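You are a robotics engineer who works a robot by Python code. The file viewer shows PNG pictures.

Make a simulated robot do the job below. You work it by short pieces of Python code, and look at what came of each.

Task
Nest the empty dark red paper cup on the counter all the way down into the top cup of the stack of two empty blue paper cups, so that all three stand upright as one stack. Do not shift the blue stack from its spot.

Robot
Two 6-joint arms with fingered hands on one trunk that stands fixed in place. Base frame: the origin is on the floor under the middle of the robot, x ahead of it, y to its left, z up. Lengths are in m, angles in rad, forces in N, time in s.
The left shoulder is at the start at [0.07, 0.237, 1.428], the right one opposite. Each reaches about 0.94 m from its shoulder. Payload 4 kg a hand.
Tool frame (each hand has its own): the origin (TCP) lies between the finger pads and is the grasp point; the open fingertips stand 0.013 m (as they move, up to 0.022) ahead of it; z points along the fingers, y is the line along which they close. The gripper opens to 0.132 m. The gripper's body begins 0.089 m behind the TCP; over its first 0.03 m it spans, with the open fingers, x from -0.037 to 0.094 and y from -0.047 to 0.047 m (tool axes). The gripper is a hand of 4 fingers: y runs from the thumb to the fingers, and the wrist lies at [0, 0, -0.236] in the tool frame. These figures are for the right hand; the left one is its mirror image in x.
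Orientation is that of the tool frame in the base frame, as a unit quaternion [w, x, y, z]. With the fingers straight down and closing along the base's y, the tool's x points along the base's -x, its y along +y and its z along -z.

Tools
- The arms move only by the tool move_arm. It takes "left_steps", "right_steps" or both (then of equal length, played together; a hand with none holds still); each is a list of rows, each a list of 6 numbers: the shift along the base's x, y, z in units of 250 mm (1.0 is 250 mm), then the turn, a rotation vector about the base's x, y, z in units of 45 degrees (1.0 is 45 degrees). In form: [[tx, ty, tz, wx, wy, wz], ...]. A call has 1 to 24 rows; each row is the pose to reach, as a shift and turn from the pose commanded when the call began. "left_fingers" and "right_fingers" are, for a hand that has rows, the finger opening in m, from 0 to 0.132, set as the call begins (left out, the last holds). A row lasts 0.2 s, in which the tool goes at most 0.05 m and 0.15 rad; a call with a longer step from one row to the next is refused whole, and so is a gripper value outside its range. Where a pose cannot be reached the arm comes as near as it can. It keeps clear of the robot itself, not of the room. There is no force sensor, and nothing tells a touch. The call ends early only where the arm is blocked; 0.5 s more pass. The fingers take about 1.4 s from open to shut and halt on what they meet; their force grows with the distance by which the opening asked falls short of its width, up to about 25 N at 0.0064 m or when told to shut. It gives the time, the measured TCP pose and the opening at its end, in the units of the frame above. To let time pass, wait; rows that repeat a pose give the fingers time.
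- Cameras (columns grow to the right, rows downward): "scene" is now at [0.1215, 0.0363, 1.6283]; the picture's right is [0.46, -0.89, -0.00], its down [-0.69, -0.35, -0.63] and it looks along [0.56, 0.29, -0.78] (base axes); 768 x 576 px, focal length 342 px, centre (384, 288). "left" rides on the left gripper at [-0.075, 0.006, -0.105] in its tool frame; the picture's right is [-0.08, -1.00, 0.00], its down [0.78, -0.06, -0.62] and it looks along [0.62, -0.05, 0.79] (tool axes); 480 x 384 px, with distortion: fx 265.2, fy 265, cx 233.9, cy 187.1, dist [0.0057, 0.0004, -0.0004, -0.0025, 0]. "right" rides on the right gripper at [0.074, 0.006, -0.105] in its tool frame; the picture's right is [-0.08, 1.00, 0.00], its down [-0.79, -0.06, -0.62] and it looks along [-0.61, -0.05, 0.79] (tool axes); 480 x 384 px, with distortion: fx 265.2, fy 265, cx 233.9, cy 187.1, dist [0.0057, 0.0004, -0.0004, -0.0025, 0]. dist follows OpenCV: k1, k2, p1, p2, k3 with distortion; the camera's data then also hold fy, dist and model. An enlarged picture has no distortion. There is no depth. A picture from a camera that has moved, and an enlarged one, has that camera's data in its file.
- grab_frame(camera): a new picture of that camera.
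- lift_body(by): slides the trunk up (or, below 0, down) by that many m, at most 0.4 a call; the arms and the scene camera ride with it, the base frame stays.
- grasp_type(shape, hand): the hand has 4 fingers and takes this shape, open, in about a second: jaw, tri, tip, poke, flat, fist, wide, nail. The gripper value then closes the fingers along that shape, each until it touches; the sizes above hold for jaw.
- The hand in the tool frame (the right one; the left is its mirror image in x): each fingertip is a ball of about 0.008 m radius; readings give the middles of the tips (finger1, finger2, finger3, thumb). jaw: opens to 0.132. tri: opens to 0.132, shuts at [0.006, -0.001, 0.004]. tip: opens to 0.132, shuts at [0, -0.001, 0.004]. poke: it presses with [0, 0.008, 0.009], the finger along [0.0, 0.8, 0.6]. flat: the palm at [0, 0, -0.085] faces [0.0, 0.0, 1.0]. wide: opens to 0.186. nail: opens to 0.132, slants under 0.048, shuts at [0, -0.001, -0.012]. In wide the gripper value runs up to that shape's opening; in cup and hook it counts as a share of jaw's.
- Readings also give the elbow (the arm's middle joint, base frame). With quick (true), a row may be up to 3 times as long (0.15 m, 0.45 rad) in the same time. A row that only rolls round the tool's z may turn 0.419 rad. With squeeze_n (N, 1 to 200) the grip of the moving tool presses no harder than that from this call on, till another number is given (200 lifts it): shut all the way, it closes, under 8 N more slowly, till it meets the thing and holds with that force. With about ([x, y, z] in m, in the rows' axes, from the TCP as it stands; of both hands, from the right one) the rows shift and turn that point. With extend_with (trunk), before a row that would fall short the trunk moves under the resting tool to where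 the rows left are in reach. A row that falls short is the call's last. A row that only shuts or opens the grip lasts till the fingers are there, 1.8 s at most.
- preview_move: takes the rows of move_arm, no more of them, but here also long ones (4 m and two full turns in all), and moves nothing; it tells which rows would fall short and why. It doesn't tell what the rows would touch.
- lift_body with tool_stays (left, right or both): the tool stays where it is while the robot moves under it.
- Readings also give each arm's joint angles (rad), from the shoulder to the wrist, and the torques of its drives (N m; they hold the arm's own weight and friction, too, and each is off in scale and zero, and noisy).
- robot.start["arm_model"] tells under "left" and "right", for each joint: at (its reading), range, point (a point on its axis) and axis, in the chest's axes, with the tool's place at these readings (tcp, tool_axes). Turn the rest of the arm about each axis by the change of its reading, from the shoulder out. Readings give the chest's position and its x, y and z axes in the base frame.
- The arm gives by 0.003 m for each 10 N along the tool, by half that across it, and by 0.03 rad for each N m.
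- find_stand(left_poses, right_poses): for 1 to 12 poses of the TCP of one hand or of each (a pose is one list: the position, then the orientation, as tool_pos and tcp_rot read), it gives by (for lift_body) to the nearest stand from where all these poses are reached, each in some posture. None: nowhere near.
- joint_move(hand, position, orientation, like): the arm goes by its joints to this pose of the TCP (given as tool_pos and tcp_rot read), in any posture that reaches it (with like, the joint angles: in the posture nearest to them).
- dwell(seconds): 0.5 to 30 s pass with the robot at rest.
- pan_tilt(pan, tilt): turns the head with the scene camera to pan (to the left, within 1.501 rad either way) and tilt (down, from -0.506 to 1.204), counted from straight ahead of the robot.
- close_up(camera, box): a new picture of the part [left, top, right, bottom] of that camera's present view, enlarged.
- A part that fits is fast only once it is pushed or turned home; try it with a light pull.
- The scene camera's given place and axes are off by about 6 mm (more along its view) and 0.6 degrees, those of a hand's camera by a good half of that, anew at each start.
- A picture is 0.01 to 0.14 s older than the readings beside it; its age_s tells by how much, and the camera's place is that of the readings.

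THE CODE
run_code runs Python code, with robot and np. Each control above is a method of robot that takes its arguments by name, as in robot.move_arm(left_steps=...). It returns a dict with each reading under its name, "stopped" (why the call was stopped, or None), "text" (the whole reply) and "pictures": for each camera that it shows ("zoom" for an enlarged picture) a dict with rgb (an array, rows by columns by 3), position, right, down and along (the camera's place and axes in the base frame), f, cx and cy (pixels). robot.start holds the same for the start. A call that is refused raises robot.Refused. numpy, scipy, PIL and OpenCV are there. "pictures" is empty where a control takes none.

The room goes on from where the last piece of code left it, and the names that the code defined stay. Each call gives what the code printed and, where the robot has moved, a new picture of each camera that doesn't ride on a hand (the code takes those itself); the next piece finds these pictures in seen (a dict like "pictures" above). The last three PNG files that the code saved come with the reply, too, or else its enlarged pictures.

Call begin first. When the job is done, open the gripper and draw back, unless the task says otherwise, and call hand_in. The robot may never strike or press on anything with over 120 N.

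Request:
begin()

```text
The code runs in /workdir/runs/start0.
clock: 0.0
left_tool_pos: [0.6983, 0.2367, 1.1097]
left_tcp_rot: [0.0, 0.001, 1.0, 0.0]
left_gripper_width: 0.132
left_shape: jaw
left_fingertips: [[-0.0227, 0.0739, 0.0054], [0.0002, 0.0736, 0.0054], [0.0232, 0.0743, 0.0049], [0.0001, -0.0765, 0.0035]]
left_joint angles: [0.922, 0.0, 0.0, 1.073, 0.0, -1.995, 1.571]
left_joint torques: [25.66, 1.56, -1.11, 4.9, 0.09, 0.38, -0.46]
left_elbow: [0.3743, 0.2358, 1.2363]
right_tool_pos: [0.6981, -0.2368, 1.1102]
right_tcp_rot: [0.0, 0.0, 1.0, 0.0]
right_gripper_width: 0.1319
right_shape: jaw
right_fingertips: [[0.0222, 0.074, 0.0054], [-0.0003, 0.0745, 0.0051], [-0.0224, 0.0739, 0.0046], [0.0003, -0.0754, 0.0045]]
right_joint angles: [0.922, 0.0, 0.0, 1.073, 0.0, -1.995, -1.571]
right_joint torques: [21.49, -1.68, 0.24, 5.28, 0.39, -0.1, -0.02]
right_elbow: [0.3741, -0.2368, 1.2314]
trunk travel left (down, up): [-0.91, 0.03]
chest position: [0.0013, 0.0004, 1.427]
chest axes: [[1.0, 0.0, -0.0004], [0.0, 1.0, 0.0], [0.0004, 0.0, 1.0]]
head pan, tilt: [0.473, 0.892]
at 0 s; pictures: scene
```

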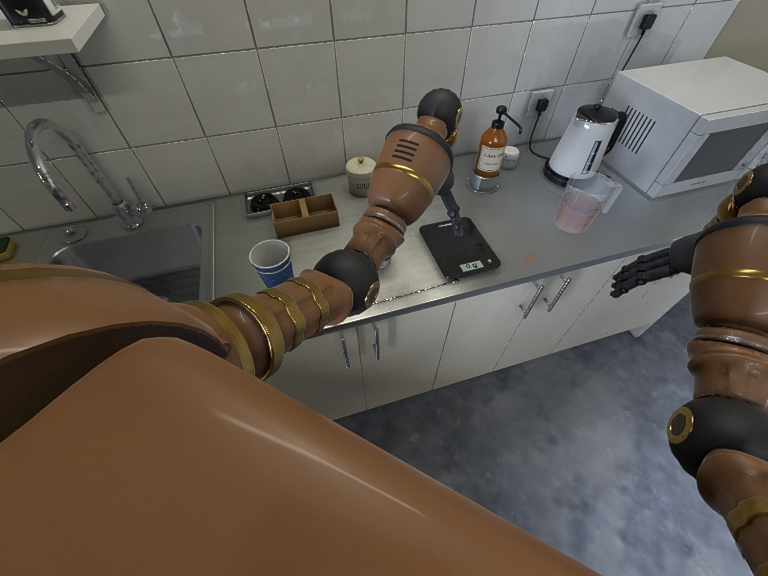

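```python
from PIL import Image
import json
def save(p,name,scale=1):
    im=Image.fromarray(np.asarray(p['rgb']).astype(np.uint8))
    if scale!=1: im=im.resize((int(im.width*scale),int(im.height*scale)),Image.LANCZOS)
    im.save(name)
def info(p): return {k:(np.round(v,4).tolist() if not isinstance(v,str) else v) for k,v in p.items() if k!='rgb'}
print(robot.start.keys())
print(robot.start['arm_model'])
r=robot.grab_frame(camera='left'); print(r['text']); pl=r['pictures']['left']; print(info(pl)); save(pl,'l.png',2)
r=robot.close_up(camera='scene',box=[220,160,440,325]); pz=r['pictures']['zoom']; print(info(pz)); save(pz,'z.png')
r=robot.grab_frame(camera='right'); pr=r['pictures']['right']; save(pr,'r.png',2)
print(info(robot.start['pictures']['scene']))
```

```text
dict_keys(['stopped', 'text', 'clock', 'left_tool_pos', 'left_tcp_rot', 'left_gripper_width', 'left_shape', 'left_fingertips', 'left_joint angles', 'left_joint torques', 'left_elbow', 'right_tool_pos', 'right_tcp_rot', 'right_gripper_width', 'right_shape', 'right_fingertips', 'right_joint angles', 'right_joint torques', 'right_elbow', 'trunk travel left (down, up)', 'chest position', 'chest axes', 'head pan, tilt', 'pictures', 'arm_model'])
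{'left': {'at': [0.92153, 0.0, 0.0, 1.07268, 0.0, -1.99404, 1.5708], 'range': [[-1.15192, 2.96706], [-0.40143, 2.56563], [0.0, 0.0], [0.03491, 2.51327], [-2.86234, 2.86234], [-2.00713, 2.00713], [-3.00197, 3.00197]], 'point': [[0.0694, 0.1637, 0.0003], [0.0694, 0.2367, 0.0003], [0.1551, 0.2367, -0.0647], [0.3739, 0.2367, -0.1914], [0.4864, 0.2367, -0.1749], [0.6981, 0.2367, -0.0794], [0.6982, 0.2367, -0.1344]], 'axis': [[0.0, -1.0, 0.0], [0.6043, 0.0, 0.7968], [0.0, 0.0, 0.0], [0.0, -1.0, 0.0], [-0.9116, 0.0, -0.4112], [0.0, -1.0, -0.0001], [-0.0005, -0.0001, 1.0]], 'slides': [False, False, False, False, False, False, False], 'tcp': [0.6982, 0.2367, -0.3158], 'tool_axes': [[-1.0, -0.0001, -0.0005], [-0.0001, 1.0, 0.0001], [0.0005, 0.0001, -1.0]]}, 'right': {'at': [0.92171, 0.0, 0.0, 1.07355, 0.0, -1.99526, -1.5708], 'range': [[-1.15192, 2.96706], [-0.40143, 2.56563], [0.0, 0.0], [0.03491, 2.51327], [-2.86234, 2.86234], [-2.00713, 2.00713], [-3.00197, 3.00197]], 'point': [[0.0694, -0.1638, 0.0003], [0.0694, -0.2367, 0.0003], [0.1551, -0.2367, -0.0647], [0.3739, -0.2367, -0.1913], [0.4864, -0.2368, -0.1747], [0.698, -0.2368, -0.079], [0.6981, -0.2368, -0.134]], 'axis': [[0.0, -1.0, 0.0], [-0.6041, 0.0, -0.7969], [0.0, 0.0, 0.0], [0.0, -1.0, 0.0], [0.9111, 0.0, 0.4122], [0.0, -1.0, 0.0], [0.0004, 0.0, -1.0]], 'slides': [False, False, False, False, False, False, False], 'tcp': [0.6982, -0.2368, -0.3153], 'tool_axes': [[-1.0, 0.0, -0.0004], [0.0, 1.0, 0.0], [0.0004, 0.0, -1.0]]}}
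taken
{'position': [0.773, 0.2423, 1.2156], 'right': [0.0774, -0.997, 0.0011], 'down': [-0.7849, -0.0603, 0.6167], 'along': [-0.6148, -0.0486, -0.7872], 'f': 265.2, 'cx': 233.9, 'cy': 187.1, 'fy': 265.0, 'dist': [0.0057, 0.0004, -0.0004, -0.0025, 0.0], 'model': 'radial', 'age_s': 0.102}
{'position': [0.1215, 0.0363, 1.6283], 'right': [0.456, -0.89, -0.0002], 'down': [-0.6928, -0.3548, -0.6279], 'along': [0.5587, 0.2864, -0.7783], 'f': 1195.2, 'cx': 572.5, 'cy': 446.8, 'age_s': 0.115}
{'position': [0.1215, 0.0363, 1.6283], 'right': [0.456, -0.89, -0.0002], 'down': [-0.6928, -0.3548, -0.6279], 'along': [0.5587, 0.2864, -0.7783], 'f': 342.4, 'cx': 384.0, 'cy': 288.0, 'age_s': 0.115}
at 0 s; pictures: l.png, z.png, r.png
```

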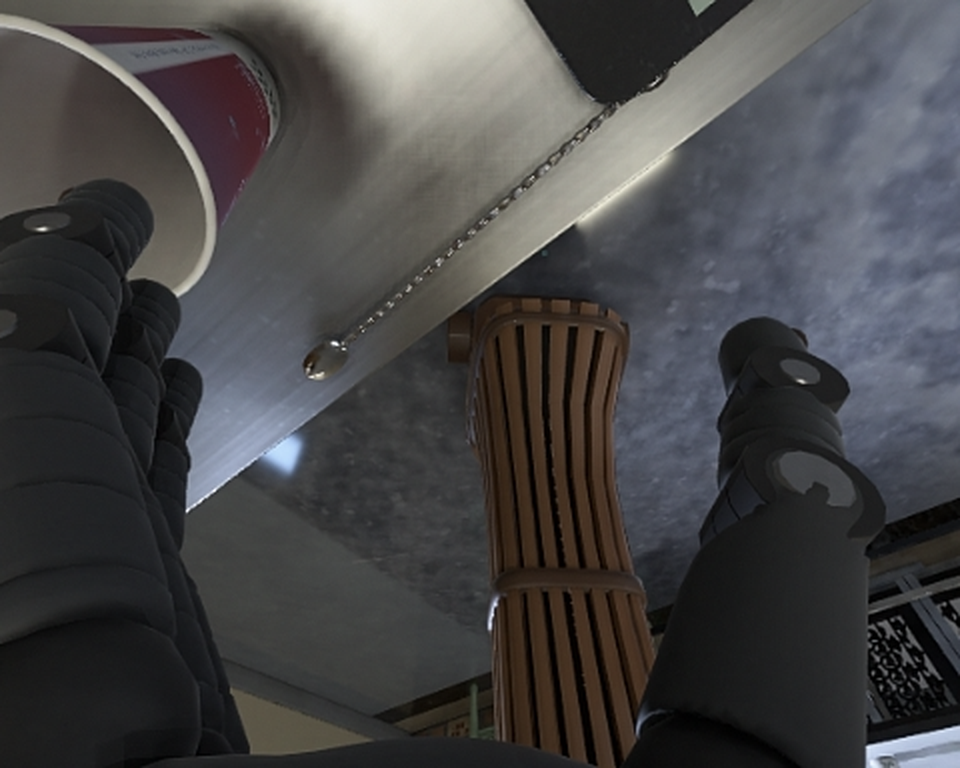

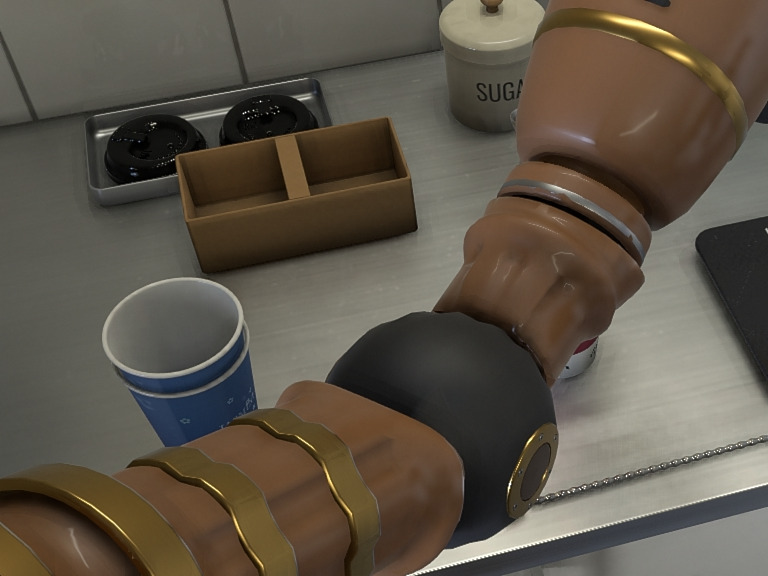

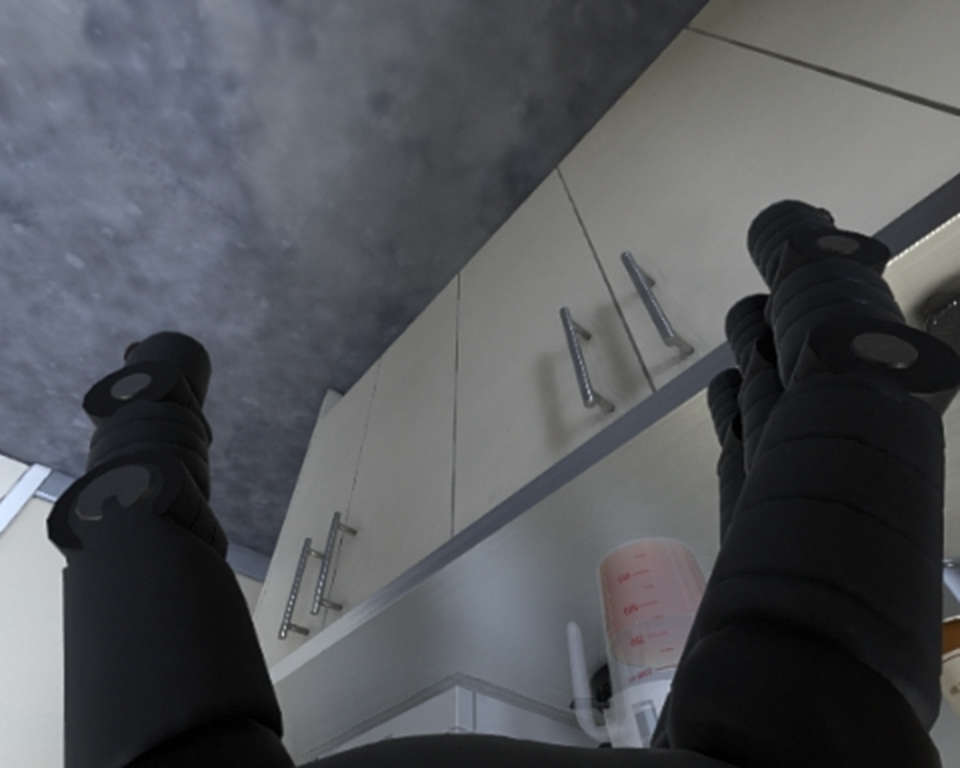

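```python
import cv2
from scipy.spatial.transform import Rotation as Rot
def ray(p,u,v):
    if 'dist' in p:
        K=np.array([[p['f'],0,p['cx']],[0,p.get('fy',p['f']),p['cy']],[0,0,1]],float)
        x,y=cv2.undistortPoints(np.array([[[u,v]]],float),K,np.array(p['dist'],float))[0,0]
    else:
        x,y=(u-p['cx'])/p['f'],(v-p['cy'])/p['f']
    d=x*np.array(p['right'])+y*np.array(p['down'])+np.array(p['along'])
    return np.array(p['position'],float),d/np.linalg.norm(d)
def onz(p,u,v,z):
    o,d=ray(p,u,v); return o+d*(z-o[2])/d[2]
def tri(rs):
    A=np.zeros((3,3));b=np.zeros(3)
    for o,d in rs:
        M=np.eye(3)-np.outer(d,d);A+=M;b+=M@o
    X=np.linalg.solve(A,b)
    return X,[float(np.linalg.norm(np.cross(X-o,d))) for o,d in rs]
def proj(p,X):
    X=np.atleast_2d(X)-np.array(p['position'])
    c=np.stack([X@np.array(p['right']),X@np.array(p['down']),X@np.array(p['along'])],1)
    if 'dist' in p:
        K=np.array([[p['f'],0,p['cx']],[0,p.get('fy',p['f']),p['cy']],[0,0,1]],float)
        return cv2.projectPoints(c,np.zeros(3),np.zeros(3),K,np.array(p['dist'],float))[0][:,0]
    return np.stack([p['cx']+p['f']*c[:,0]/c[:,2],p['cy']+p['f']*c[:,1]/c[:,2]],1)
s0=robot.start['pictures']['scene']
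print(tri([ray(s0,448,280),ray(pl,301,51)]))
for z in (0.85,0.9):
    print(z,[onz(s0,u,v,z).round(3) for u,v in [(330,328),(690,243),(388,264),(280,290),(300,195),(600,140)]])
print(onz(s0,270,253,1.02), onz(pl,25,80,1.01))
```

```text
(array([0.72521461, 0.16246377, 0.92469598]), [0.008902242225916119, 0.008902242225915954])
0.85 [array([0.492, 0.388, 0.85 ]), array([ 1.304, -0.481,  0.85 ]), array([0.771, 0.355, 0.85 ]), array([0.536, 0.588, 0.85 ]), array([0.935, 0.806, 0.85 ]), array([ 1.88, -0.15,  0.85])]
0.9 [array([0.469, 0.366, 0.9  ]), array([ 1.228, -0.448,  0.9  ]), array([0.729, 0.335, 0.9  ]), array([0.509, 0.553, 0.9  ]), array([0.883, 0.757, 0.9  ]), array([ 1.767, -0.138,  0.9  ])]
[0.52844935 0.56361646 1.02      ] [0.7013067  0.39171692 1.01      ]
at 0 s; pictures: none, as the robot has not moved
```

```python
from scipy.optimize import least_squares
AM=robot.start['arm_model']
def fk(q,hand='left',chest=np.array([0.0013,0.0004,1.427])):
    m=AM[hand]; T=np.eye(4); pts=[]
    for i in range(7):
        a=np.array(m['axis'][i]); p=np.array(m['point'][i])
        pts.append(T[:3,:3]@p+T[:3,3]+chest)
        if np.linalg.norm(a)<0.5: continue
        R=Rot.from_rotvec(a/np.linalg.norm(a)*(q[i]-m['at'][i])).as_matrix()
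        Ti=np.eye(4);Ti[:3,:3]=R;Ti[:3,3]=p-R@p
        T=T@Ti
    return T[:3,:3]@np.array(m['tcp'])+T[:3,3]+chest, T[:3,:3]@np.array(m['tool_axes']).T, pts
def ik(pos,R,hand='left',q0=None,chest=np.array([0.0013,0.0004,1.427])):
    m=AM[hand]; idx=[0,1,3,4,5,6]
    lo=np.array([m['range'][i][0] for i in idx]);hi=np.array([m['range'][i][1] for i in idx])
    q0=np.array(m['at'] if q0 is None else q0)
    def f(x):
        q=np.zeros(7);q[idx]=x
        p,RR,_=fk(q,hand,chest)
        return np.r_[p-pos,0.2*Rot.from_matrix(RR@R.T).as_rotvec()]
    s=least_squares(f,np.clip(q0[idx],lo+1e-4,hi-1e-4),bounds=(lo,hi))
    q=np.zeros(7);q[idx]=s.x
    return q,np.linalg.norm(s.fun[:3]),np.linalg.norm(s.fun[3:])/0.2
def q2R(q): return Rot.from_quat([q[1],q[2],q[3],q[0]]).as_matrix()
def R2q(R):
    x=Rot.from_matrix(R).as_quat(); return [float(x[3]),float(x[0]),float(x[1]),float(x[2])]
Rd=np.diag([-1.,1,-1])
def Rz(a): return Rot.from_euler('z',a,degrees=True).as_matrix()
def Ry(a): return Rot.from_euler('y',a,degrees=True).as_matrix()
def Rx(a): return Rot.from_euler('x',a,degrees=True).as_matrix()
for pos in [(0.70,0.37,1.02),(0.70,0.37,1.18),(0.53,0.56,1.18),(0.53,0.56,1.05)]:
    for tilt in (0,10,20,30):
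        q,e,er=ik(np.array(pos),Rz(25)@Ry(-tilt)@Rd,chest=np.array([0.0013,0.0004,1.455]))
        print(pos,tilt,q.round(2),round(e,4),round(er,3),fk(q)[2][3].round(2))
```

```text
(0.7, 0.37, 1.02) 0 [ 0.89  0.21  0.    0.76  0.14 -1.66  1.85] 0.0 0.0 [0.36 0.31 1.23]
(0.7, 0.37, 1.02) 10 [ 0.72  0.21  0.    1.06  0.11 -1.62  1.89] 0.0 0.0 [0.32 0.31 1.18]
(0.7, 0.37, 1.02) 20 [ 0.58  0.2   0.    1.25  0.05 -1.52  1.93] 0.0 0.0 [0.29 0.31 1.15]
(0.7, 0.37, 1.02) 30 [ 0.47  0.19  0.    1.39 -0.03 -1.38  1.96] 0.0 0.0 [0.26 0.3  1.13]
(0.7, 0.37, 1.18) 0 [ 1.01  0.24  0.    0.99  0.14 -2.01  1.86] 0.0028 0.003 [0.38 0.32 1.27]
(0.7, 0.37, 1.18) 10 [ 0.88  0.23  0.    1.25  0.11 -1.97  1.89] 0.0 0.0 [0.36 0.32 1.23]
(0.7, 0.37, 1.18) 20 [ 0.76  0.23  0.    1.44  0.07 -1.88  1.91] 0.0 0.0 [0.33 0.32 1.2 ]
(0.7, 0.37, 1.18) 30 [ 0.65  0.22  0.    1.6   0.   -1.76  1.92] 0.0 0.0 [0.31 0.32 1.17]
(0.53, 0.56, 1.18) 0 [ 0.52  0.9   0.    1.49  0.87 -2.01  1.94] 0.0029 0.036 [0.21 0.52 1.25]
(0.53, 0.56, 1.18) 10 [ 0.39  0.99  0.    1.64  0.93 -1.85  2.04] 0.0 0.0 [0.17 0.54 1.26]
(0.53, 0.56, 1.18) 20 [ 0.17  1.18  0.    1.8   1.02 -1.54  2.2 ] 0.0 0.0 [0.12 0.57 1.3 ]
(0.53, 0.56, 1.18) 30 [-0.19  1.57  0.    1.92  1.08 -1.05  2.51] 0.0021 0.01 [0.1  0.6  1.42]
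(0.53, 0.56, 1.05) 0 [ 0.4   0.77  0.    1.35  0.72 -1.81  1.85] 0.0 0.0 [0.2  0.49 1.2 ]
(0.53, 0.56, 1.05) 10 [ 0.23  0.86  0.    1.53  0.78 -1.61  1.97] 0.0 0.0 [0.16 0.51 1.21]
(0.53, 0.56, 1.05) 20 [ 0.06  0.95  0.    1.67  0.78 -1.39  2.1 ] 0.0 0.0 [0.11 0.53 1.22]
(0.53, 0.56, 1.05) 30 [-0.11  1.04  0.    1.78  0.7  -1.15  2.26] 0.0 0.0 [0.08 0.55 1.24]
at 0 s; pictures: none, as the robot has not moved
```

```python
state={}
def upd(r):
    state['p']=np.array(r['left_tool_pos']); state['R']=q2R(r['left_tcp_rot']); state['q']=np.array(r['left_joint angles']); state['r']=r
    state['chest']=np.array(r['chest position'])
upd(robot.start)
cmd={'p':state['p'].copy(),'R':state['R'].copy()}
def rows_to(p,R=None,step=0.03,astep=0.1,n=None,ease=True):
    R=cmd['R'] if R is None else R
    dp=np.array(p)-cmd['p']; rv=Rot.from_matrix(R@cmd['R'].T).as_rotvec()
    if n is None: n=int(max(1,np.ceil(np.linalg.norm(dp)/step),np.ceil(np.linalg.norm(rv)/astep)))
    return [list(np.r_[dp*(i/n)/0.25,rv*(i/n)/(np.pi/4)]) for i in range(1,n+1)],R
def go(p,R=None,step=0.03,astep=0.1,n=None,verbose=True,**kw):
    rows,R=rows_to(p,R,step,astep,n)
    assert len(rows)<=24,len(rows)
    r=robot.move_arm(left_steps=[[float(x) for x in w] for w in rows],**kw)
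    upd(r)
    if r['stopped']:
        print('STOPPED',r['stopped']); cmd['p']=state['p'].copy();cmd['R']=state['R'].copy()
    else:
        cmd['p']=np.array(p,float);cmd['R']=R
    if verbose: print('pos',state['p'],'err',(state['p']-np.array(p)).round(4),'roterr',Rot.from_matrix(state['R']@R.T).as_rotvec().round(3),'w',r['left_gripper_width'],'q',state['q'],'chest',state['chest'])
    return r
def prev(p,R=None,**kw):
    rows,R=rows_to(p,R,**kw)
    r=robot.preview_move(left_steps=[[float(x) for x in w] for w in rows]); print(r['text']); return r
prev([0.72,0.04,1.13],Rd)
r=go([0.72,0.04,1.13],Rd); print(r['text'])
r=robot.close_up(camera='scene',box=[220,160,440,325]); z1=r['pictures']['zoom']
```

```text
every row is in reach
left fingertips at the last pose, as now bent (base frame): [[0.743, 0.114, 1.126], [0.72, 0.114, 1.126], [0.697, 0.114, 1.126], [0.721, -0.036, 1.127]]
pos [0.7178 0.0401 1.1306] err [-0.0022  0.0001  0.0006] roterr [ 0.     0.002 -0.002] w 0.132 q [ 1.124 -0.312  0.     0.696 -0.138 -1.838  1.817] chest [5.0000e-04 1.3000e-03 1.4275e+00]
clock: 2.0
left_tool_pos: [0.7178, 0.0401, 1.1306]
left_tcp_rot: [-0.001, 0.001, 1.0, 0.0]
left_gripper_width: 0.132
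left_shape: jaw
left_fingertips: [[-0.0227, 0.0739, 0.0054], [0.0002, 0.0736, 0.0054], [0.0232, 0.0743, 0.0049], [0.0001, -0.0765, 0.0035]]
left_joint angles: [1.124, -0.312, 0.0, 0.696, -0.138, -1.838, 1.817]
left_joint torques: [26.24, -1.29, -1.17, 5.36, 0.17, 0.32, -0.48]
left_elbow: [0.3911, 0.1273, 1.3078]
right_tool_pos: [0.6979, -0.2365, 1.1102]
right_tcp_rot: [0.0, 0.0, 1.0, 0.0]
right_gripper_width: 0.1319
right_shape: jaw
right_fingertips: [[0.0222, 0.074, 0.0054], [-0.0003, 0.0745, 0.0051], [-0.0224, 0.0739, 0.0046], [0.0003, -0.0754, 0.0045]]
right_joint angles: [0.922, 0.0, 0.0, 1.075, 0.0, -1.997, -1.571]
right_joint torques: [21.45, -0.57, -0.4, 5.26, 0.38, -0.2, -0.06]
right_elbow: [0.3741, -0.2368, 1.2314]
left joints allow a turn about the tool's z of: [4.712, -1.047]
trunk travel left (down, up): [-0.91, 0.03]
chest position: [0.0005, 0.0013, 1.4275]
chest axes: [[1.0, 0.0, -0.0004], [0.0, 1.0, -0.0004], [0.0004, 0.0004, 1.0]]
head pan, tilt: [0.473, 0.892]
at 2 s; pictures: scene, 007_zoom.png
```

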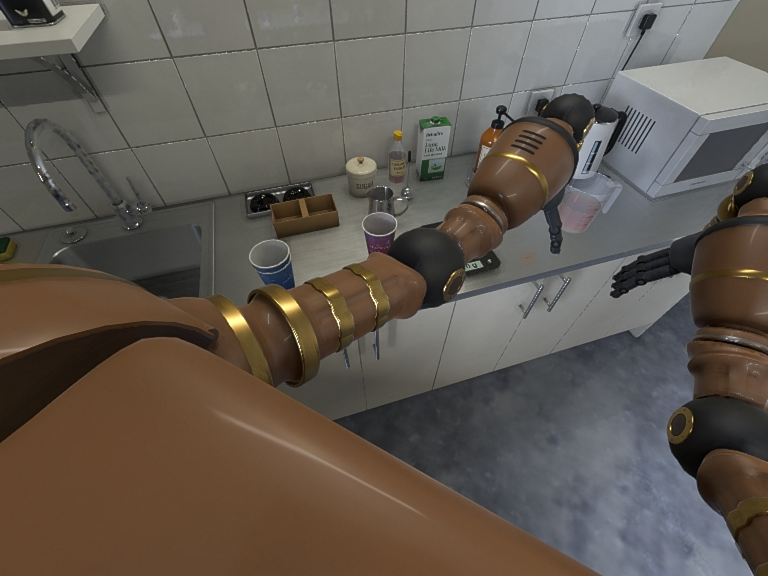

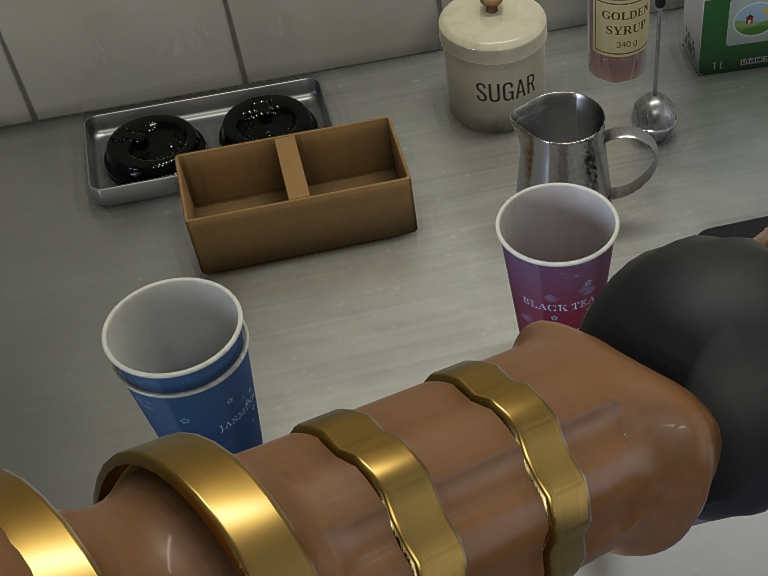

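```python
zr=robot.close_up(camera='scene',box=[316,190,444,286])['pictures']['zoom']; save(zr,'zr.png')
zb=robot.close_up(camera='scene',box=[208,220,336,316])['pictures']['zoom']; save(zb,'zb.png')
print(info(zr),info(zb))
pl1=robot.grab_frame(camera='left')['pictures']['left']; save(pl1,'l.png',2)
```

```text
{'position': [0.1216, 0.0369, 1.6283], 'right': [0.456, -0.89, 0.0002], 'down': [-0.6928, -0.3551, -0.6277], 'along': [0.5587, 0.2861, -0.7785], 'f': 2054.2, 'cx': 408.0, 'cy': 588.0, 'age_s': 0.109} {'position': [0.1216, 0.0369, 1.6283], 'right': [0.456, -0.89, 0.0002], 'down': [-0.6928, -0.3551, -0.6277], 'along': [0.5587, 0.2861, -0.7785], 'f': 2054.2, 'cx': 1056.0, 'cy': 408.0, 'age_s': 0.109}
at 2 s; pictures: zr.png, zb.png, l.png
```

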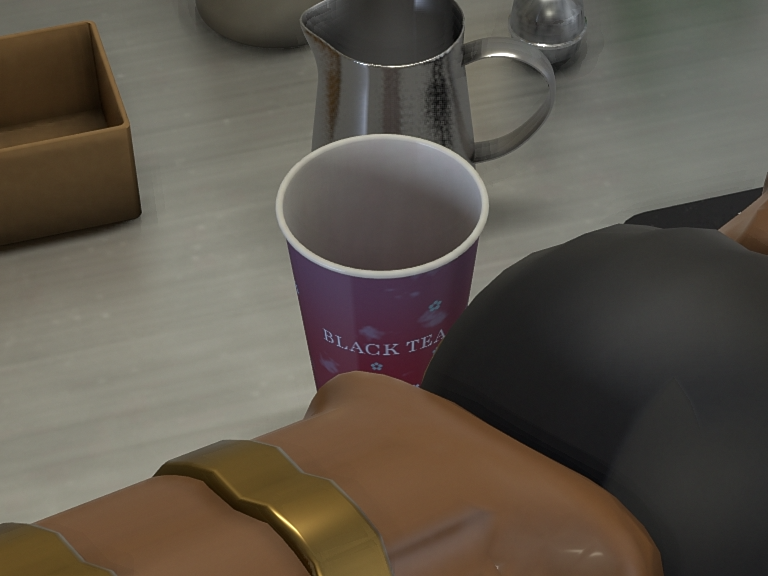

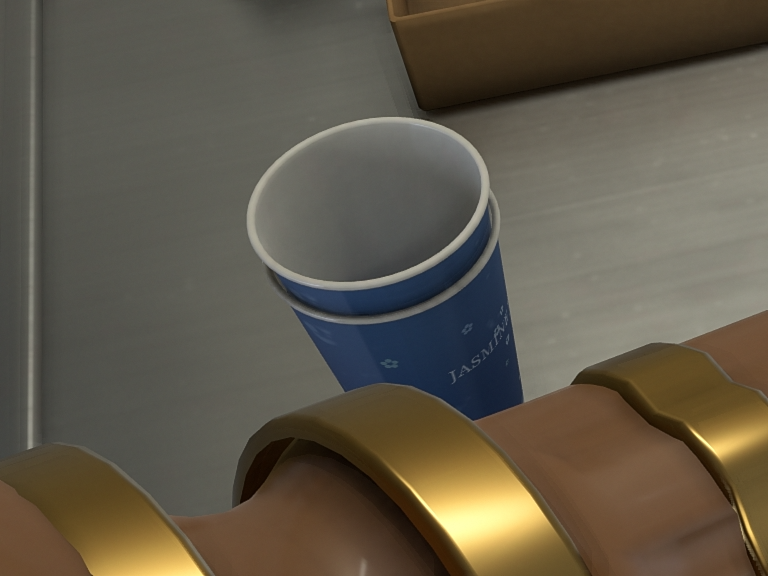

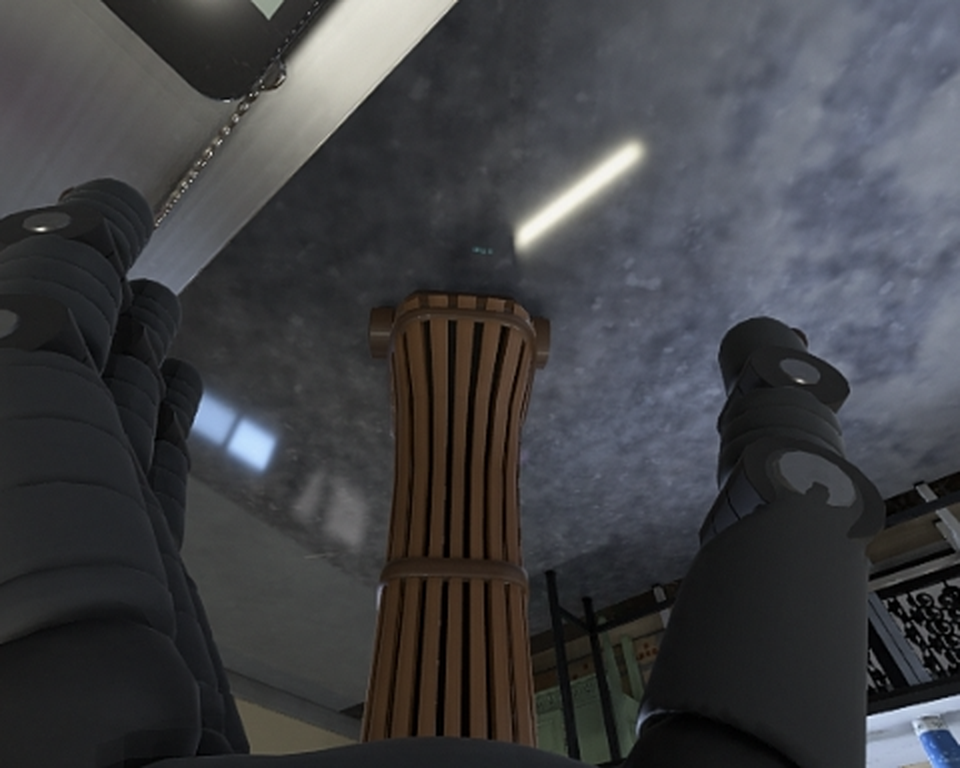

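```python
from scipy.ndimage import map_coordinates, gaussian_filter
def circ(c,r,n=360,nrm=None):
    t=np.linspace(0,2*np.pi,n,endpoint=False)
    P=np.stack([r*np.cos(t),r*np.sin(t),0*t],1)
    if nrm is not None: P=P@Rot.from_rotvec([nrm[0],nrm[1],0]).as_matrix().T
    return P+np.array(c)
def fitcirc(obs,x0,fixr=None,fixz=None):
    def f(x):
        res=[]
        r=fixr or x[3]; z=fixz or x[2]
        for p,pts in obs:
            for u,v in pts:
                X=onz(p,u,v,z); res.append(np.hypot(X[0]-x[0],X[1]-x[1])-r)
        return np.array(res)
    s=least_squares(f,x0); x=s.x.copy()
    if fixr:x[3]=fixr
    if fixz:x[2]=fixz
    return x.round(4),round(float(np.sqrt(np.mean(s.fun**2))),5)
red_s=[(279,205),(382,137),(486,205),(382,274),(305,252),(455,253),(310,157),(455,157)]
red_l=[(u/2,v/2) for u,v in [(0,21),(60,36),(130,83),(185,146),(210,220),(200,268),(180,293)]]
print(fitcirc([(zr,red_s),(pl,red_l)],[0.7,0.37,1.02,0.045]))
for z in (1.0,1.02,1.04,1.06): print(fitcirc([(zr,red_s)],[0.7,0.37,1.02,0.045],fixz=z),fitcirc([(pl,red_l)],[0.7,0.37,1.02,0.045],fixz=z))
blue_s=[(251,220),(390,120),(486,185),(340,286),(290,155),(450,250),(280,270),(460,139)]
for z in (1.02,1.04,1.06,1.08): print(fitcirc([(zb,blue_s)],[0.53,0.56,1.02,0.045],fixz=z))
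print(tri([ray(pl,301,51),ray(pl1,114,49)]))
```

```text
(array([0.7102, 0.3533, 1.0583, 0.0416]), 0.00254)
(array([0.7705, 0.3827, 1.    , 0.0478]), 0.00018) (array([0.6869, 0.3986, 1.    , 0.0565]), 0.00029)
(array([0.7499, 0.3717, 1.02  , 0.0463]), 0.00018) (array([0.6949, 0.3841, 1.02  , 0.0513]), 0.00027)
(array([0.7292, 0.3607, 1.04  , 0.0448]), 0.00017) (array([0.7029, 0.3696, 1.04  , 0.0461]), 0.00024)
(array([0.7085, 0.3497, 1.06  , 0.0433]), 0.00017) (array([0.7109, 0.3551, 1.06  , 0.0408]), 0.00021)
(array([0.5268, 0.5638, 1.02  , 0.0478]), 0.00023)
(array([0.5135, 0.5465, 1.04  , 0.0462]), 0.00023)
(array([0.5001, 0.5292, 1.06  , 0.0446]), 0.00022)
(array([0.4868, 0.5118, 1.08  , 0.0431]), 0.00021)
(array([0.72187911, 0.16956698, 0.91859629]), [0.0007167996646676773, 0.0007167996646678821])
at 2 s; pictures: none, as the robot has not moved
```

```python
ch=np.array([0.0013,0.0004,1.457])
for xy in [(0.713,0.358),(0.6,0.44),(0.495,0.52)]:
  for z in (1.04,1.08,1.12,1.16,1.19,1.22):
    for yaw in (30,):
        q,e,er=ik(np.array([*xy,z]),Rz(yaw)@Rd,chest=ch)
        p,R,pts=fk(q,chest=ch)
        fa=pts[5]-pts[4]; fa/=np.linalg.norm(fa)
        print(xy,z,yaw,q.round(2),round(e,4),round(np.degrees(er),1),'elbow',pts[3].round(2),'forearm',fa.round(2))
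print(robot.find_stand(left_poses=[[0.713,0.358,1.04]+R2q(Rz(30)@Rd),[0.495,0.52,1.08]+R2q(Rz(30)@Rd),[0.495,0.52,1.22]+R2q(Rz(30)@Rd)])['text'])
```

```text
(0.713, 0.358) 1.04 30 [ 0.94  0.19  0.    0.71  0.11 -1.66  1.95] 0.0 0.0 elbow [0.37 0.31 1.28] forearm [0.99 0.14 0.09]
(0.713, 0.358) 1.08 30 [ 0.95  0.2   0.    0.81  0.12 -1.77  1.96] 0.0 0.0 elbow [0.38 0.31 1.28] forearm [0.97 0.14 0.2 ]
(0.713, 0.358) 1.12 30 [ 0.98  0.2   0.    0.87  0.12 -1.86  1.96] 0.0 0.0 elbow [0.38 0.31 1.29] forearm [0.95 0.13 0.29]
(0.713, 0.358) 1.16 30 [ 1.02  0.21  0.    0.91  0.11 -1.94  1.96] 0.0 0.0 elbow [0.39 0.31 1.3 ] forearm [0.92 0.13 0.36]
(0.713, 0.358) 1.19 30 [ 1.06  0.21  0.    0.93  0.11 -2.    1.96] 0.0 0.0 elbow [0.39 0.31 1.31] forearm [0.9  0.12 0.41]
(0.713, 0.358) 1.22 30 [ 1.13  0.21  0.    0.87  0.1  -2.01  1.95] 0.0085 0.1 elbow [0.4  0.31 1.34] forearm [0.9  0.13 0.42]
(0.6, 0.44) 1.04 30 [ 0.56  0.44  0.    1.3   0.39 -1.88  1.98] 0.0 0.0 elbow [0.27 0.39 1.2 ] forearm [0.94 0.11 0.31]
(0.6, 0.44) 1.08 30 [ 0.6   0.46  0.    1.36  0.41 -1.97  1.99] 0.0 0.0 elbow [0.28 0.39 1.21] forearm [0.92 0.09 0.39]
(0.6, 0.44) 1.12 30 [ 0.61  0.49  0.    1.42  0.47 -2.01  2.02] 0.0064 2.8 elbow [0.28 0.41 1.22] forearm [0.88 0.07 0.46]
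(0.6, 0.44) 1.16 30 [ 0.61  0.56  0.    1.5   0.58 -2.01  2.07] 0.013 7.2 elbow [0.27 0.43 1.23] forearm [0.85 0.04 0.53]
(0.6, 0.44) 1.19 30 [ 0.62  0.61  0.    1.56  0.67 -2.01  2.12] 0.016 10.3 elbow [0.27 0.44 1.24] forearm [0.82 0.01 0.57]
(0.6, 0.44) 1.22 30 [ 0.63  0.66  0.    1.61  0.75 -2.01  2.16] 0.0185 13.1 elbow [0.26 0.46 1.25] forearm [ 0.79 -0.02  0.61]
(0.495, 0.52) 1.04 30 [ 0.23  0.81  0.    1.56  0.8  -1.79  2.09] 0.0 0.0 elbow [0.16 0.5  1.22] forearm [0.98 0.01 0.22]
(0.495, 0.52) 1.08 30 [ 0.26  0.86  0.    1.62  0.87 -1.86  2.13] 0.0 0.0 elbow [0.16 0.51 1.24] forearm [ 0.96 -0.03  0.28]
(0.495, 0.52) 1.12 30 [ 0.31  0.9   0.    1.66  0.92 -1.93  2.16] 0.0 0.0 elbow [0.17 0.52 1.25] forearm [ 0.93 -0.07  0.35]
(0.495, 0.52) 1.16 30 [ 0.37  0.93  0.    1.68  0.97 -2.    2.19] 0.0 0.0 elbow [0.18 0.53 1.27] forearm [ 0.9  -0.09  0.42]
(0.495, 0.52) 1.19 30 [ 0.39  0.99  0.    1.71  1.05 -2.01  2.23] 0.0023 1.4 elbow [0.17 0.54 1.29] forearm [ 0.89 -0.12  0.45]
(0.495, 0.52) 1.22 30 [ 0.41  1.05  0.    1.74  1.13 -2.01  2.26] 0.0051 3.0 elbow [0.17 0.55 1.31] forearm [ 0.87 -0.15  0.47]
by: -0.1
at 2 s; pictures: scene
```

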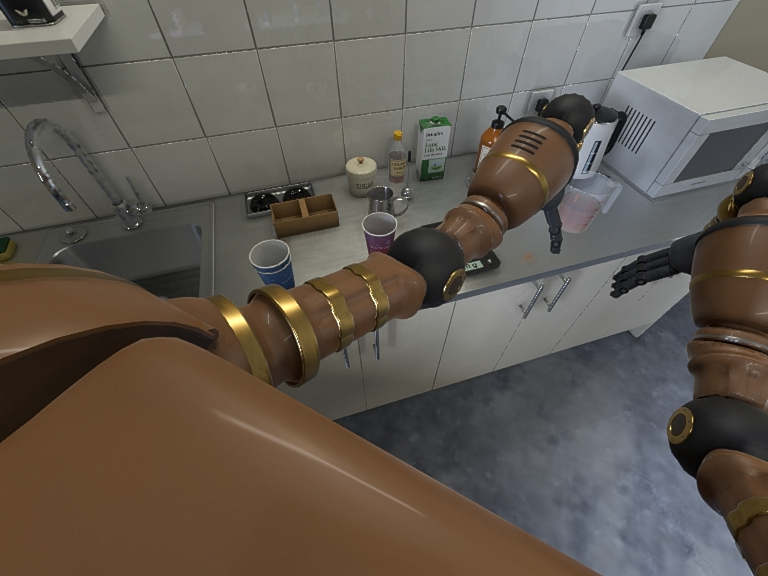

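```python
r=robot.lift_body(by=0.03); upd(r); print(r['text'])
cmd['p']=state['p'].copy(); cmd['R']=state['R'].copy()
Rg=Rz(15)@Rd
prev([0.73,0.358,1.15],Rg)
r=go([0.73,0.358,1.15],Rg)
h1=robot.grab_frame(camera='left')['pictures']['left']; save(h1,'l.png',2); print(info(h1))
```

```text
clock: 3.1
left_tool_pos: [0.7178, 0.0386, 1.1611]
left_tcp_rot: [-0.001, 0.001, 1.0, 0.0]
left_gripper_width: 0.132
left_shape: jaw
left_fingertips: [[-0.0227, 0.0739, 0.0054], [0.0002, 0.0736, 0.0054], [0.0232, 0.0743, 0.0049], [0.0001, -0.0765, 0.0035]]
left_joint angles: [1.126, -0.312, 0.0, 0.7, -0.138, -1.843, 1.817]
left_joint torques: [27.18, -1.36, -1.18, 4.82, 0.12, 0.32, -0.42]
left_elbow: [0.3907, 0.1271, 1.335]
right_tool_pos: [0.6989, -0.2369, 1.1402]
right_tcp_rot: [-0.001, 0.0, 1.0, 0.0]
right_gripper_width: 0.1319
right_shape: jaw
right_fingertips: [[0.0222, 0.074, 0.0054], [-0.0003, 0.0745, 0.0051], [-0.0224, 0.0739, 0.0046], [0.0003, -0.0754, 0.0045]]
right_joint angles: [0.923, 0.0, 0.0, 1.075, 0.0, -2.0, -1.571]
right_joint torques: [20.16, -1.95, -0.1, 5.94, 0.47, -0.3, -0.03]
right_elbow: [0.3741, -0.2369, 1.2623]
trunk travel left (down, up): [-0.94, 0.0]
chest position: [0.0021, -0.0007, 1.4538]
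chest axes: [[1.0, 0.0, -0.001], [0.0, 1.0, 0.0003], [0.001, -0.0003, 1.0]]
head pan, tilt: [0.473, 0.892]
every row is in reach
left fingertips at the last pose, as now bent (base frame): [[0.733, 0.437, 1.146], [0.71, 0.431, 1.146], [0.688, 0.425, 1.146], [0.75, 0.286, 1.147]]
pos [0.7303 0.3598 1.1504] err [0.0003 0.0018 0.0004] roterr [ 0.    -0.002  0.003] w 0.132 q [ 1.1    0.197  0.     0.745  0.093 -1.85   1.686] chest [ 4.0000e-04 -7.0000e-04  1.4559e+00]
{'position': [0.8022, 0.3852, 1.2558], 'right': [0.3364, -0.9417, -0.0008], 'down': [-0.7433, -0.2661, 0.6137], 'along': [-0.5781, -0.206, -0.7895], 'f': 265.2, 'cx': 233.9, 'cy': 187.1, 'fy': 265.0, 'dist': [0.0057, 0.0004, -0.0004, -0.0025, 0.0], 'model': 'radial', 'age_s': 0.089}
at 6 s; pictures: scene, l.png
```

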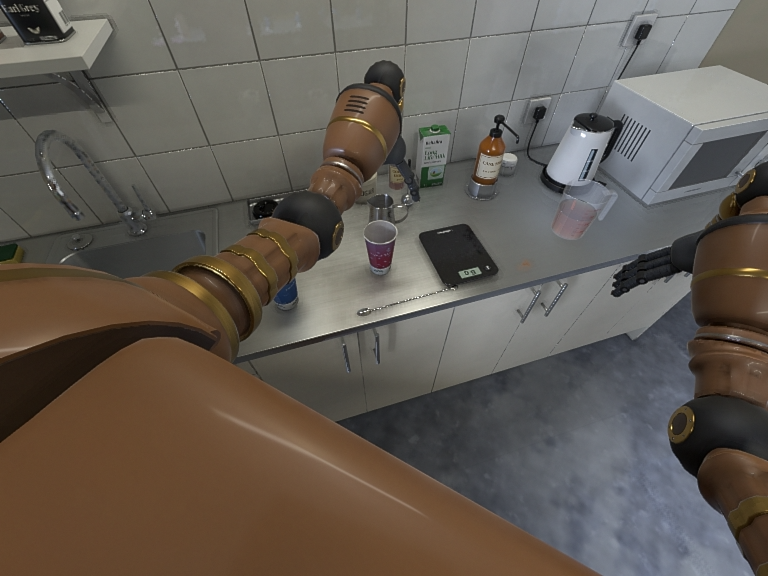

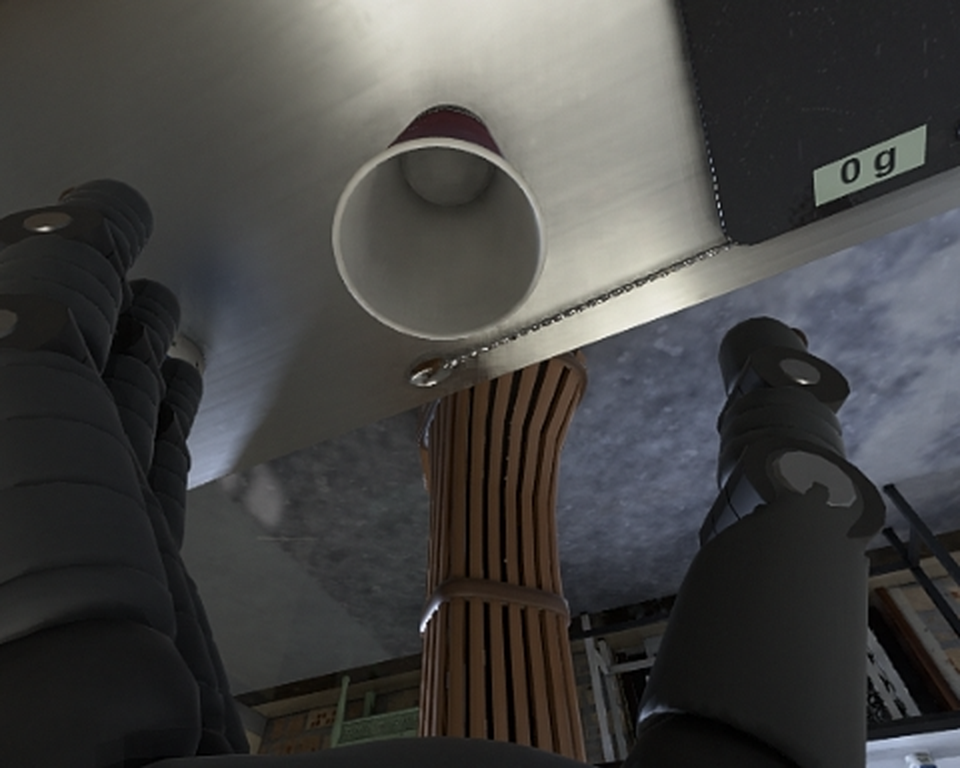

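```python
def zoom_at(cam,X,half,base=None):
    p=base or robot.grab_frame(camera=cam)['pictures'][cam]
    u,v=proj(p,X)[0]; H,W=p['rgb'].shape[:2]
    hw=half; hh=half*H/W
    u=np.clip(u,hw,W-hw); v=np.clip(v,hh,H-hh)
    return robot.close_up(camera=cam,box=[int(round(u-hw)),int(round(v-hh)),int(round(u+hw)),int(round(v+hh))])['pictures']['zoom']
s1=seen['scene']
sr1=zoom_at('scene',[0.713,0.358,0.99],64,s1); save(sr1,'a.png')
sb1=zoom_at('scene',[0.495,0.52,0.98],64,s1)
hz1=zoom_at('left',[0.713,0.358,1.05],100,h1); save(hz1,'b.png'); print(info(hz1),hz1['rgb'].shape)
r=go([0.713,0.34,1.15],Rz(-60)@Rd,astep=0.14)
hz2=zoom_at('left',[0.713,0.358,1.05],100); save(hz2,'c.png')
```

```text
{'position': [0.8022, 0.3852, 1.2558], 'right': [0.3364, -0.9417, -0.0008], 'down': [-0.7433, -0.2661, 0.6137], 'along': [-0.5781, -0.206, -0.7895], 'f': 636.6, 'cx': 251.0, 'cy': 345.7, 'age_s': 0.089} (384, 480, 3)
pos [0.7131 0.3412 1.152 ] err [0.0001 0.0012 0.002 ] roterr [0.    0.    0.009] w 0.132 q [ 1.007  0.178  0.     0.932  0.101 -1.941  0.417] chest [ 4.0000e-04 -6.0000e-04  1.4559e+00]
at 9 s; pictures: scene, a.png, b.png, c.png
```

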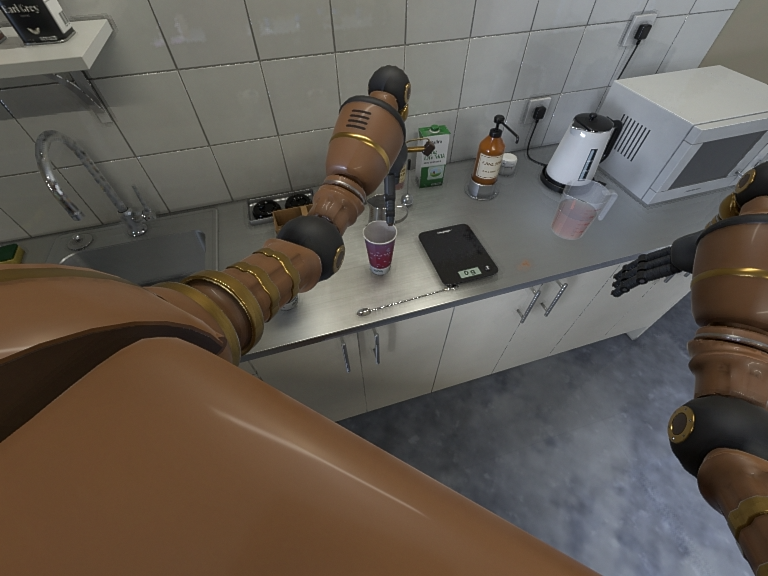

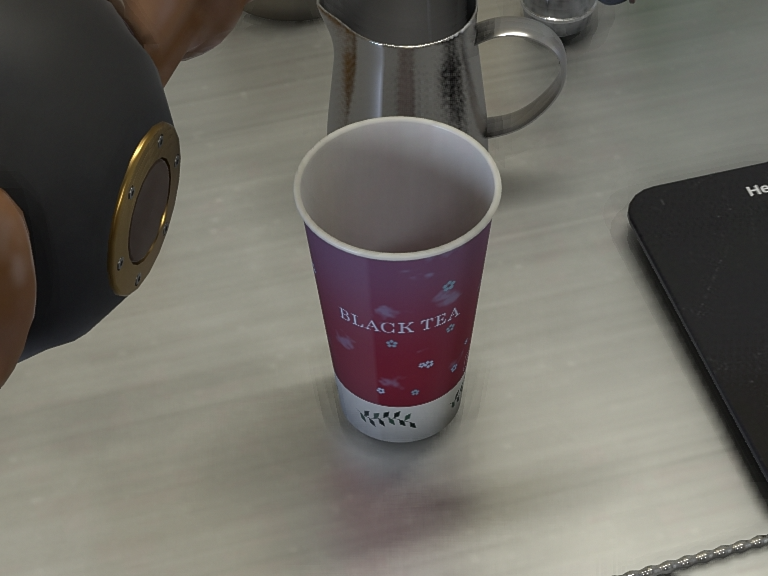

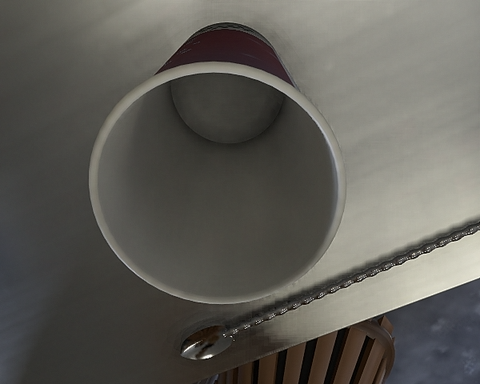

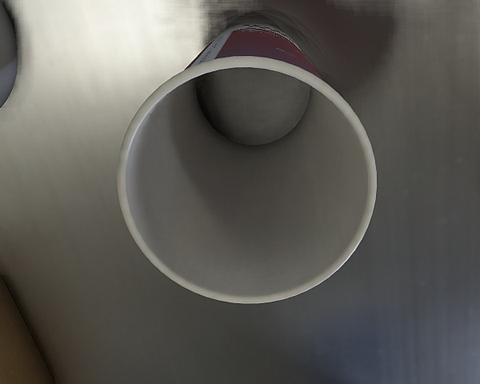

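```python
def edge_pts(p,c,r,win=5,n=72,nrm=None,mask=None,thr=2.0):
    g=gaussian_filter(np.asarray(p['rgb']).astype(float),(0.8,0.8,0))
    P=proj(p,circ(c,r,n,nrm)); P2=proj(p,circ(c,r*1.05,n,nrm))
    T=np.roll(P,-1,0)-np.roll(P,1,0); N=np.stack([T[:,1],-T[:,0]],1); N/=np.linalg.norm(N,axis=1)[:,None]
    N*=np.sign(np.sum(N*(P2-P),1))[:,None]
    s=np.arange(-win,win+0.01,0.25); out=[]
    H,W=g.shape[:2]
    for a,b in zip(P,N):
        if not(win<a[0]<W-win and win<a[1]<H-win): continue
        if mask is not None and not mask(a): continue
        xs=a[0]+s*b[0]-0.5; ys=a[1]+s*b[1]-0.5
        v=np.mean([map_coordinates(g[...,k],[ys,xs],order=1) for k in range(3)],0)
        d=-np.gradient(v)*4; i=np.argmax(d)
        if d[i]>thr and 0<i<len(s)-1: out.append(a+s[i]*b)
    return np.array(out)
def fitc(obs,x0,fixr=None,fixz=None):
    def f(x):
        res=[]; r=fixr or x[3]; z=fixz or x[2]
        for p,pts in obs:
            for u,v in pts:
                X=onz(p,u,v,z); res.append(np.hypot(X[0]-x[0],X[1]-x[1])-r)
        return np.array(res)
    s=least_squares(f,x0,loss='soft_l1',f_scale=0.0004); x=s.x.copy()
    if fixr:x[3]=fixr
    if fixz:x[2]=fixz
    return x.round(4),round(float(np.median(np.abs(s.fun))),5)
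def draw(p,circles=(),pts=(),name='d.png',scale=2):
    im=cv2.resize(np.asarray(p['rgb']).astype(np.uint8),None,fx=scale,fy=scale,interpolation=cv2.INTER_CUBIC)
    for C in circles:
        for u,v in proj(p,C): cv2.circle(im,(int(u*scale),int(v*scale)),1,(255,255,0),-1)
    for u,v in pts: cv2.circle(im,(int(u*scale),int(v*scale)),2,(255,0,0),-1)
    Image.fromarray(im).save(name)
m1=[(89,180),(215,61),(346,188),(220,304),(150,78)]; m2=[(118,185),(243,56),(377,182),(248,304)]
x,_=fitc([(hz1,m1),(hz2,m2)],[0.71,0.36,1.05,0.045]); print(x,_)
def refine(p,x,**kw):
    z=x[2]
    for w in (7,4):
        e=edge_pts(p,x[:3],x[3],win=w,**kw); x,_=fitc([(p,e)],x,fixz=z)
    return e,x
e1,x1=refine(hz1,x); e2,x2=refine(hz2,x); print(x1,x2)
xr,_=fitc([(hz1,e1),(hz2,e2)],x); print(xr,_)
xs,_=fitc([(sr1,[(294,188),(400,117),(502,188),(397,262),(322,238),(475,238)])],xr,fixz=xr[2]); es,xs=refine(sr1,xs); print('scene',xs)
for z in (1.04,1.045,1.05,1.055): print(z,fitc([(hz1,e1)],xr,fixz=z),fitc([(hz2,e2)],xr,fixz=z),fitc([(sr1,es)],xr,fixz=z))
draw(hz1,[circ(xr[:3],xr[3],90)],e1,'a.png'); draw(hz2,[circ(xr[:3],xr[3],90)],e2,'b.png')
draw(sr1,[circ(xs[:3],xs[3],90),circ([xs[0],xs[1],xs[2]-0.135],0.03,60)],es,'c.png',1)
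```

```text
[0.7061 0.3627 1.0422 0.0461] 0.00053
[0.7051 0.3635 1.0422 0.0459] [0.7082 0.3604 1.0422 0.0458]
[0.7054 0.3623 1.0396 0.0465] 0.00146
scene [0.7295 0.3591 1.0396 0.0468]
1.04 (array([0.7041, 0.3633, 1.04  , 0.0464]), 0.00015) (array([0.7077, 0.3612, 1.04  , 0.0463]), 0.00014) (array([0.7291, 0.3588, 1.04  , 0.0467]), 0.00044)
1.045 (array([0.7064, 0.3638, 1.045 , 0.0453]), 0.00015) (array([0.7088, 0.3593, 1.045 , 0.0452]), 0.00013) (array([0.7242, 0.3562, 1.045 , 0.0464]), 0.00044)
1.05 (array([0.7087, 0.3643, 1.05  , 0.0442]), 0.00015) (array([0.7099, 0.3574, 1.05  , 0.0441]), 0.00013) (array([0.7192, 0.3536, 1.05  , 0.046 ]), 0.00043)
1.055 (array([0.7109, 0.3648, 1.055 , 0.0432]), 0.00014) (array([0.7111, 0.3555, 1.055 , 0.0431]), 0.00013) (array([0.7143, 0.351 , 1.055 , 0.0456]), 0.00043)
at 9 s; pictures: a.png, b.png, c.png
```

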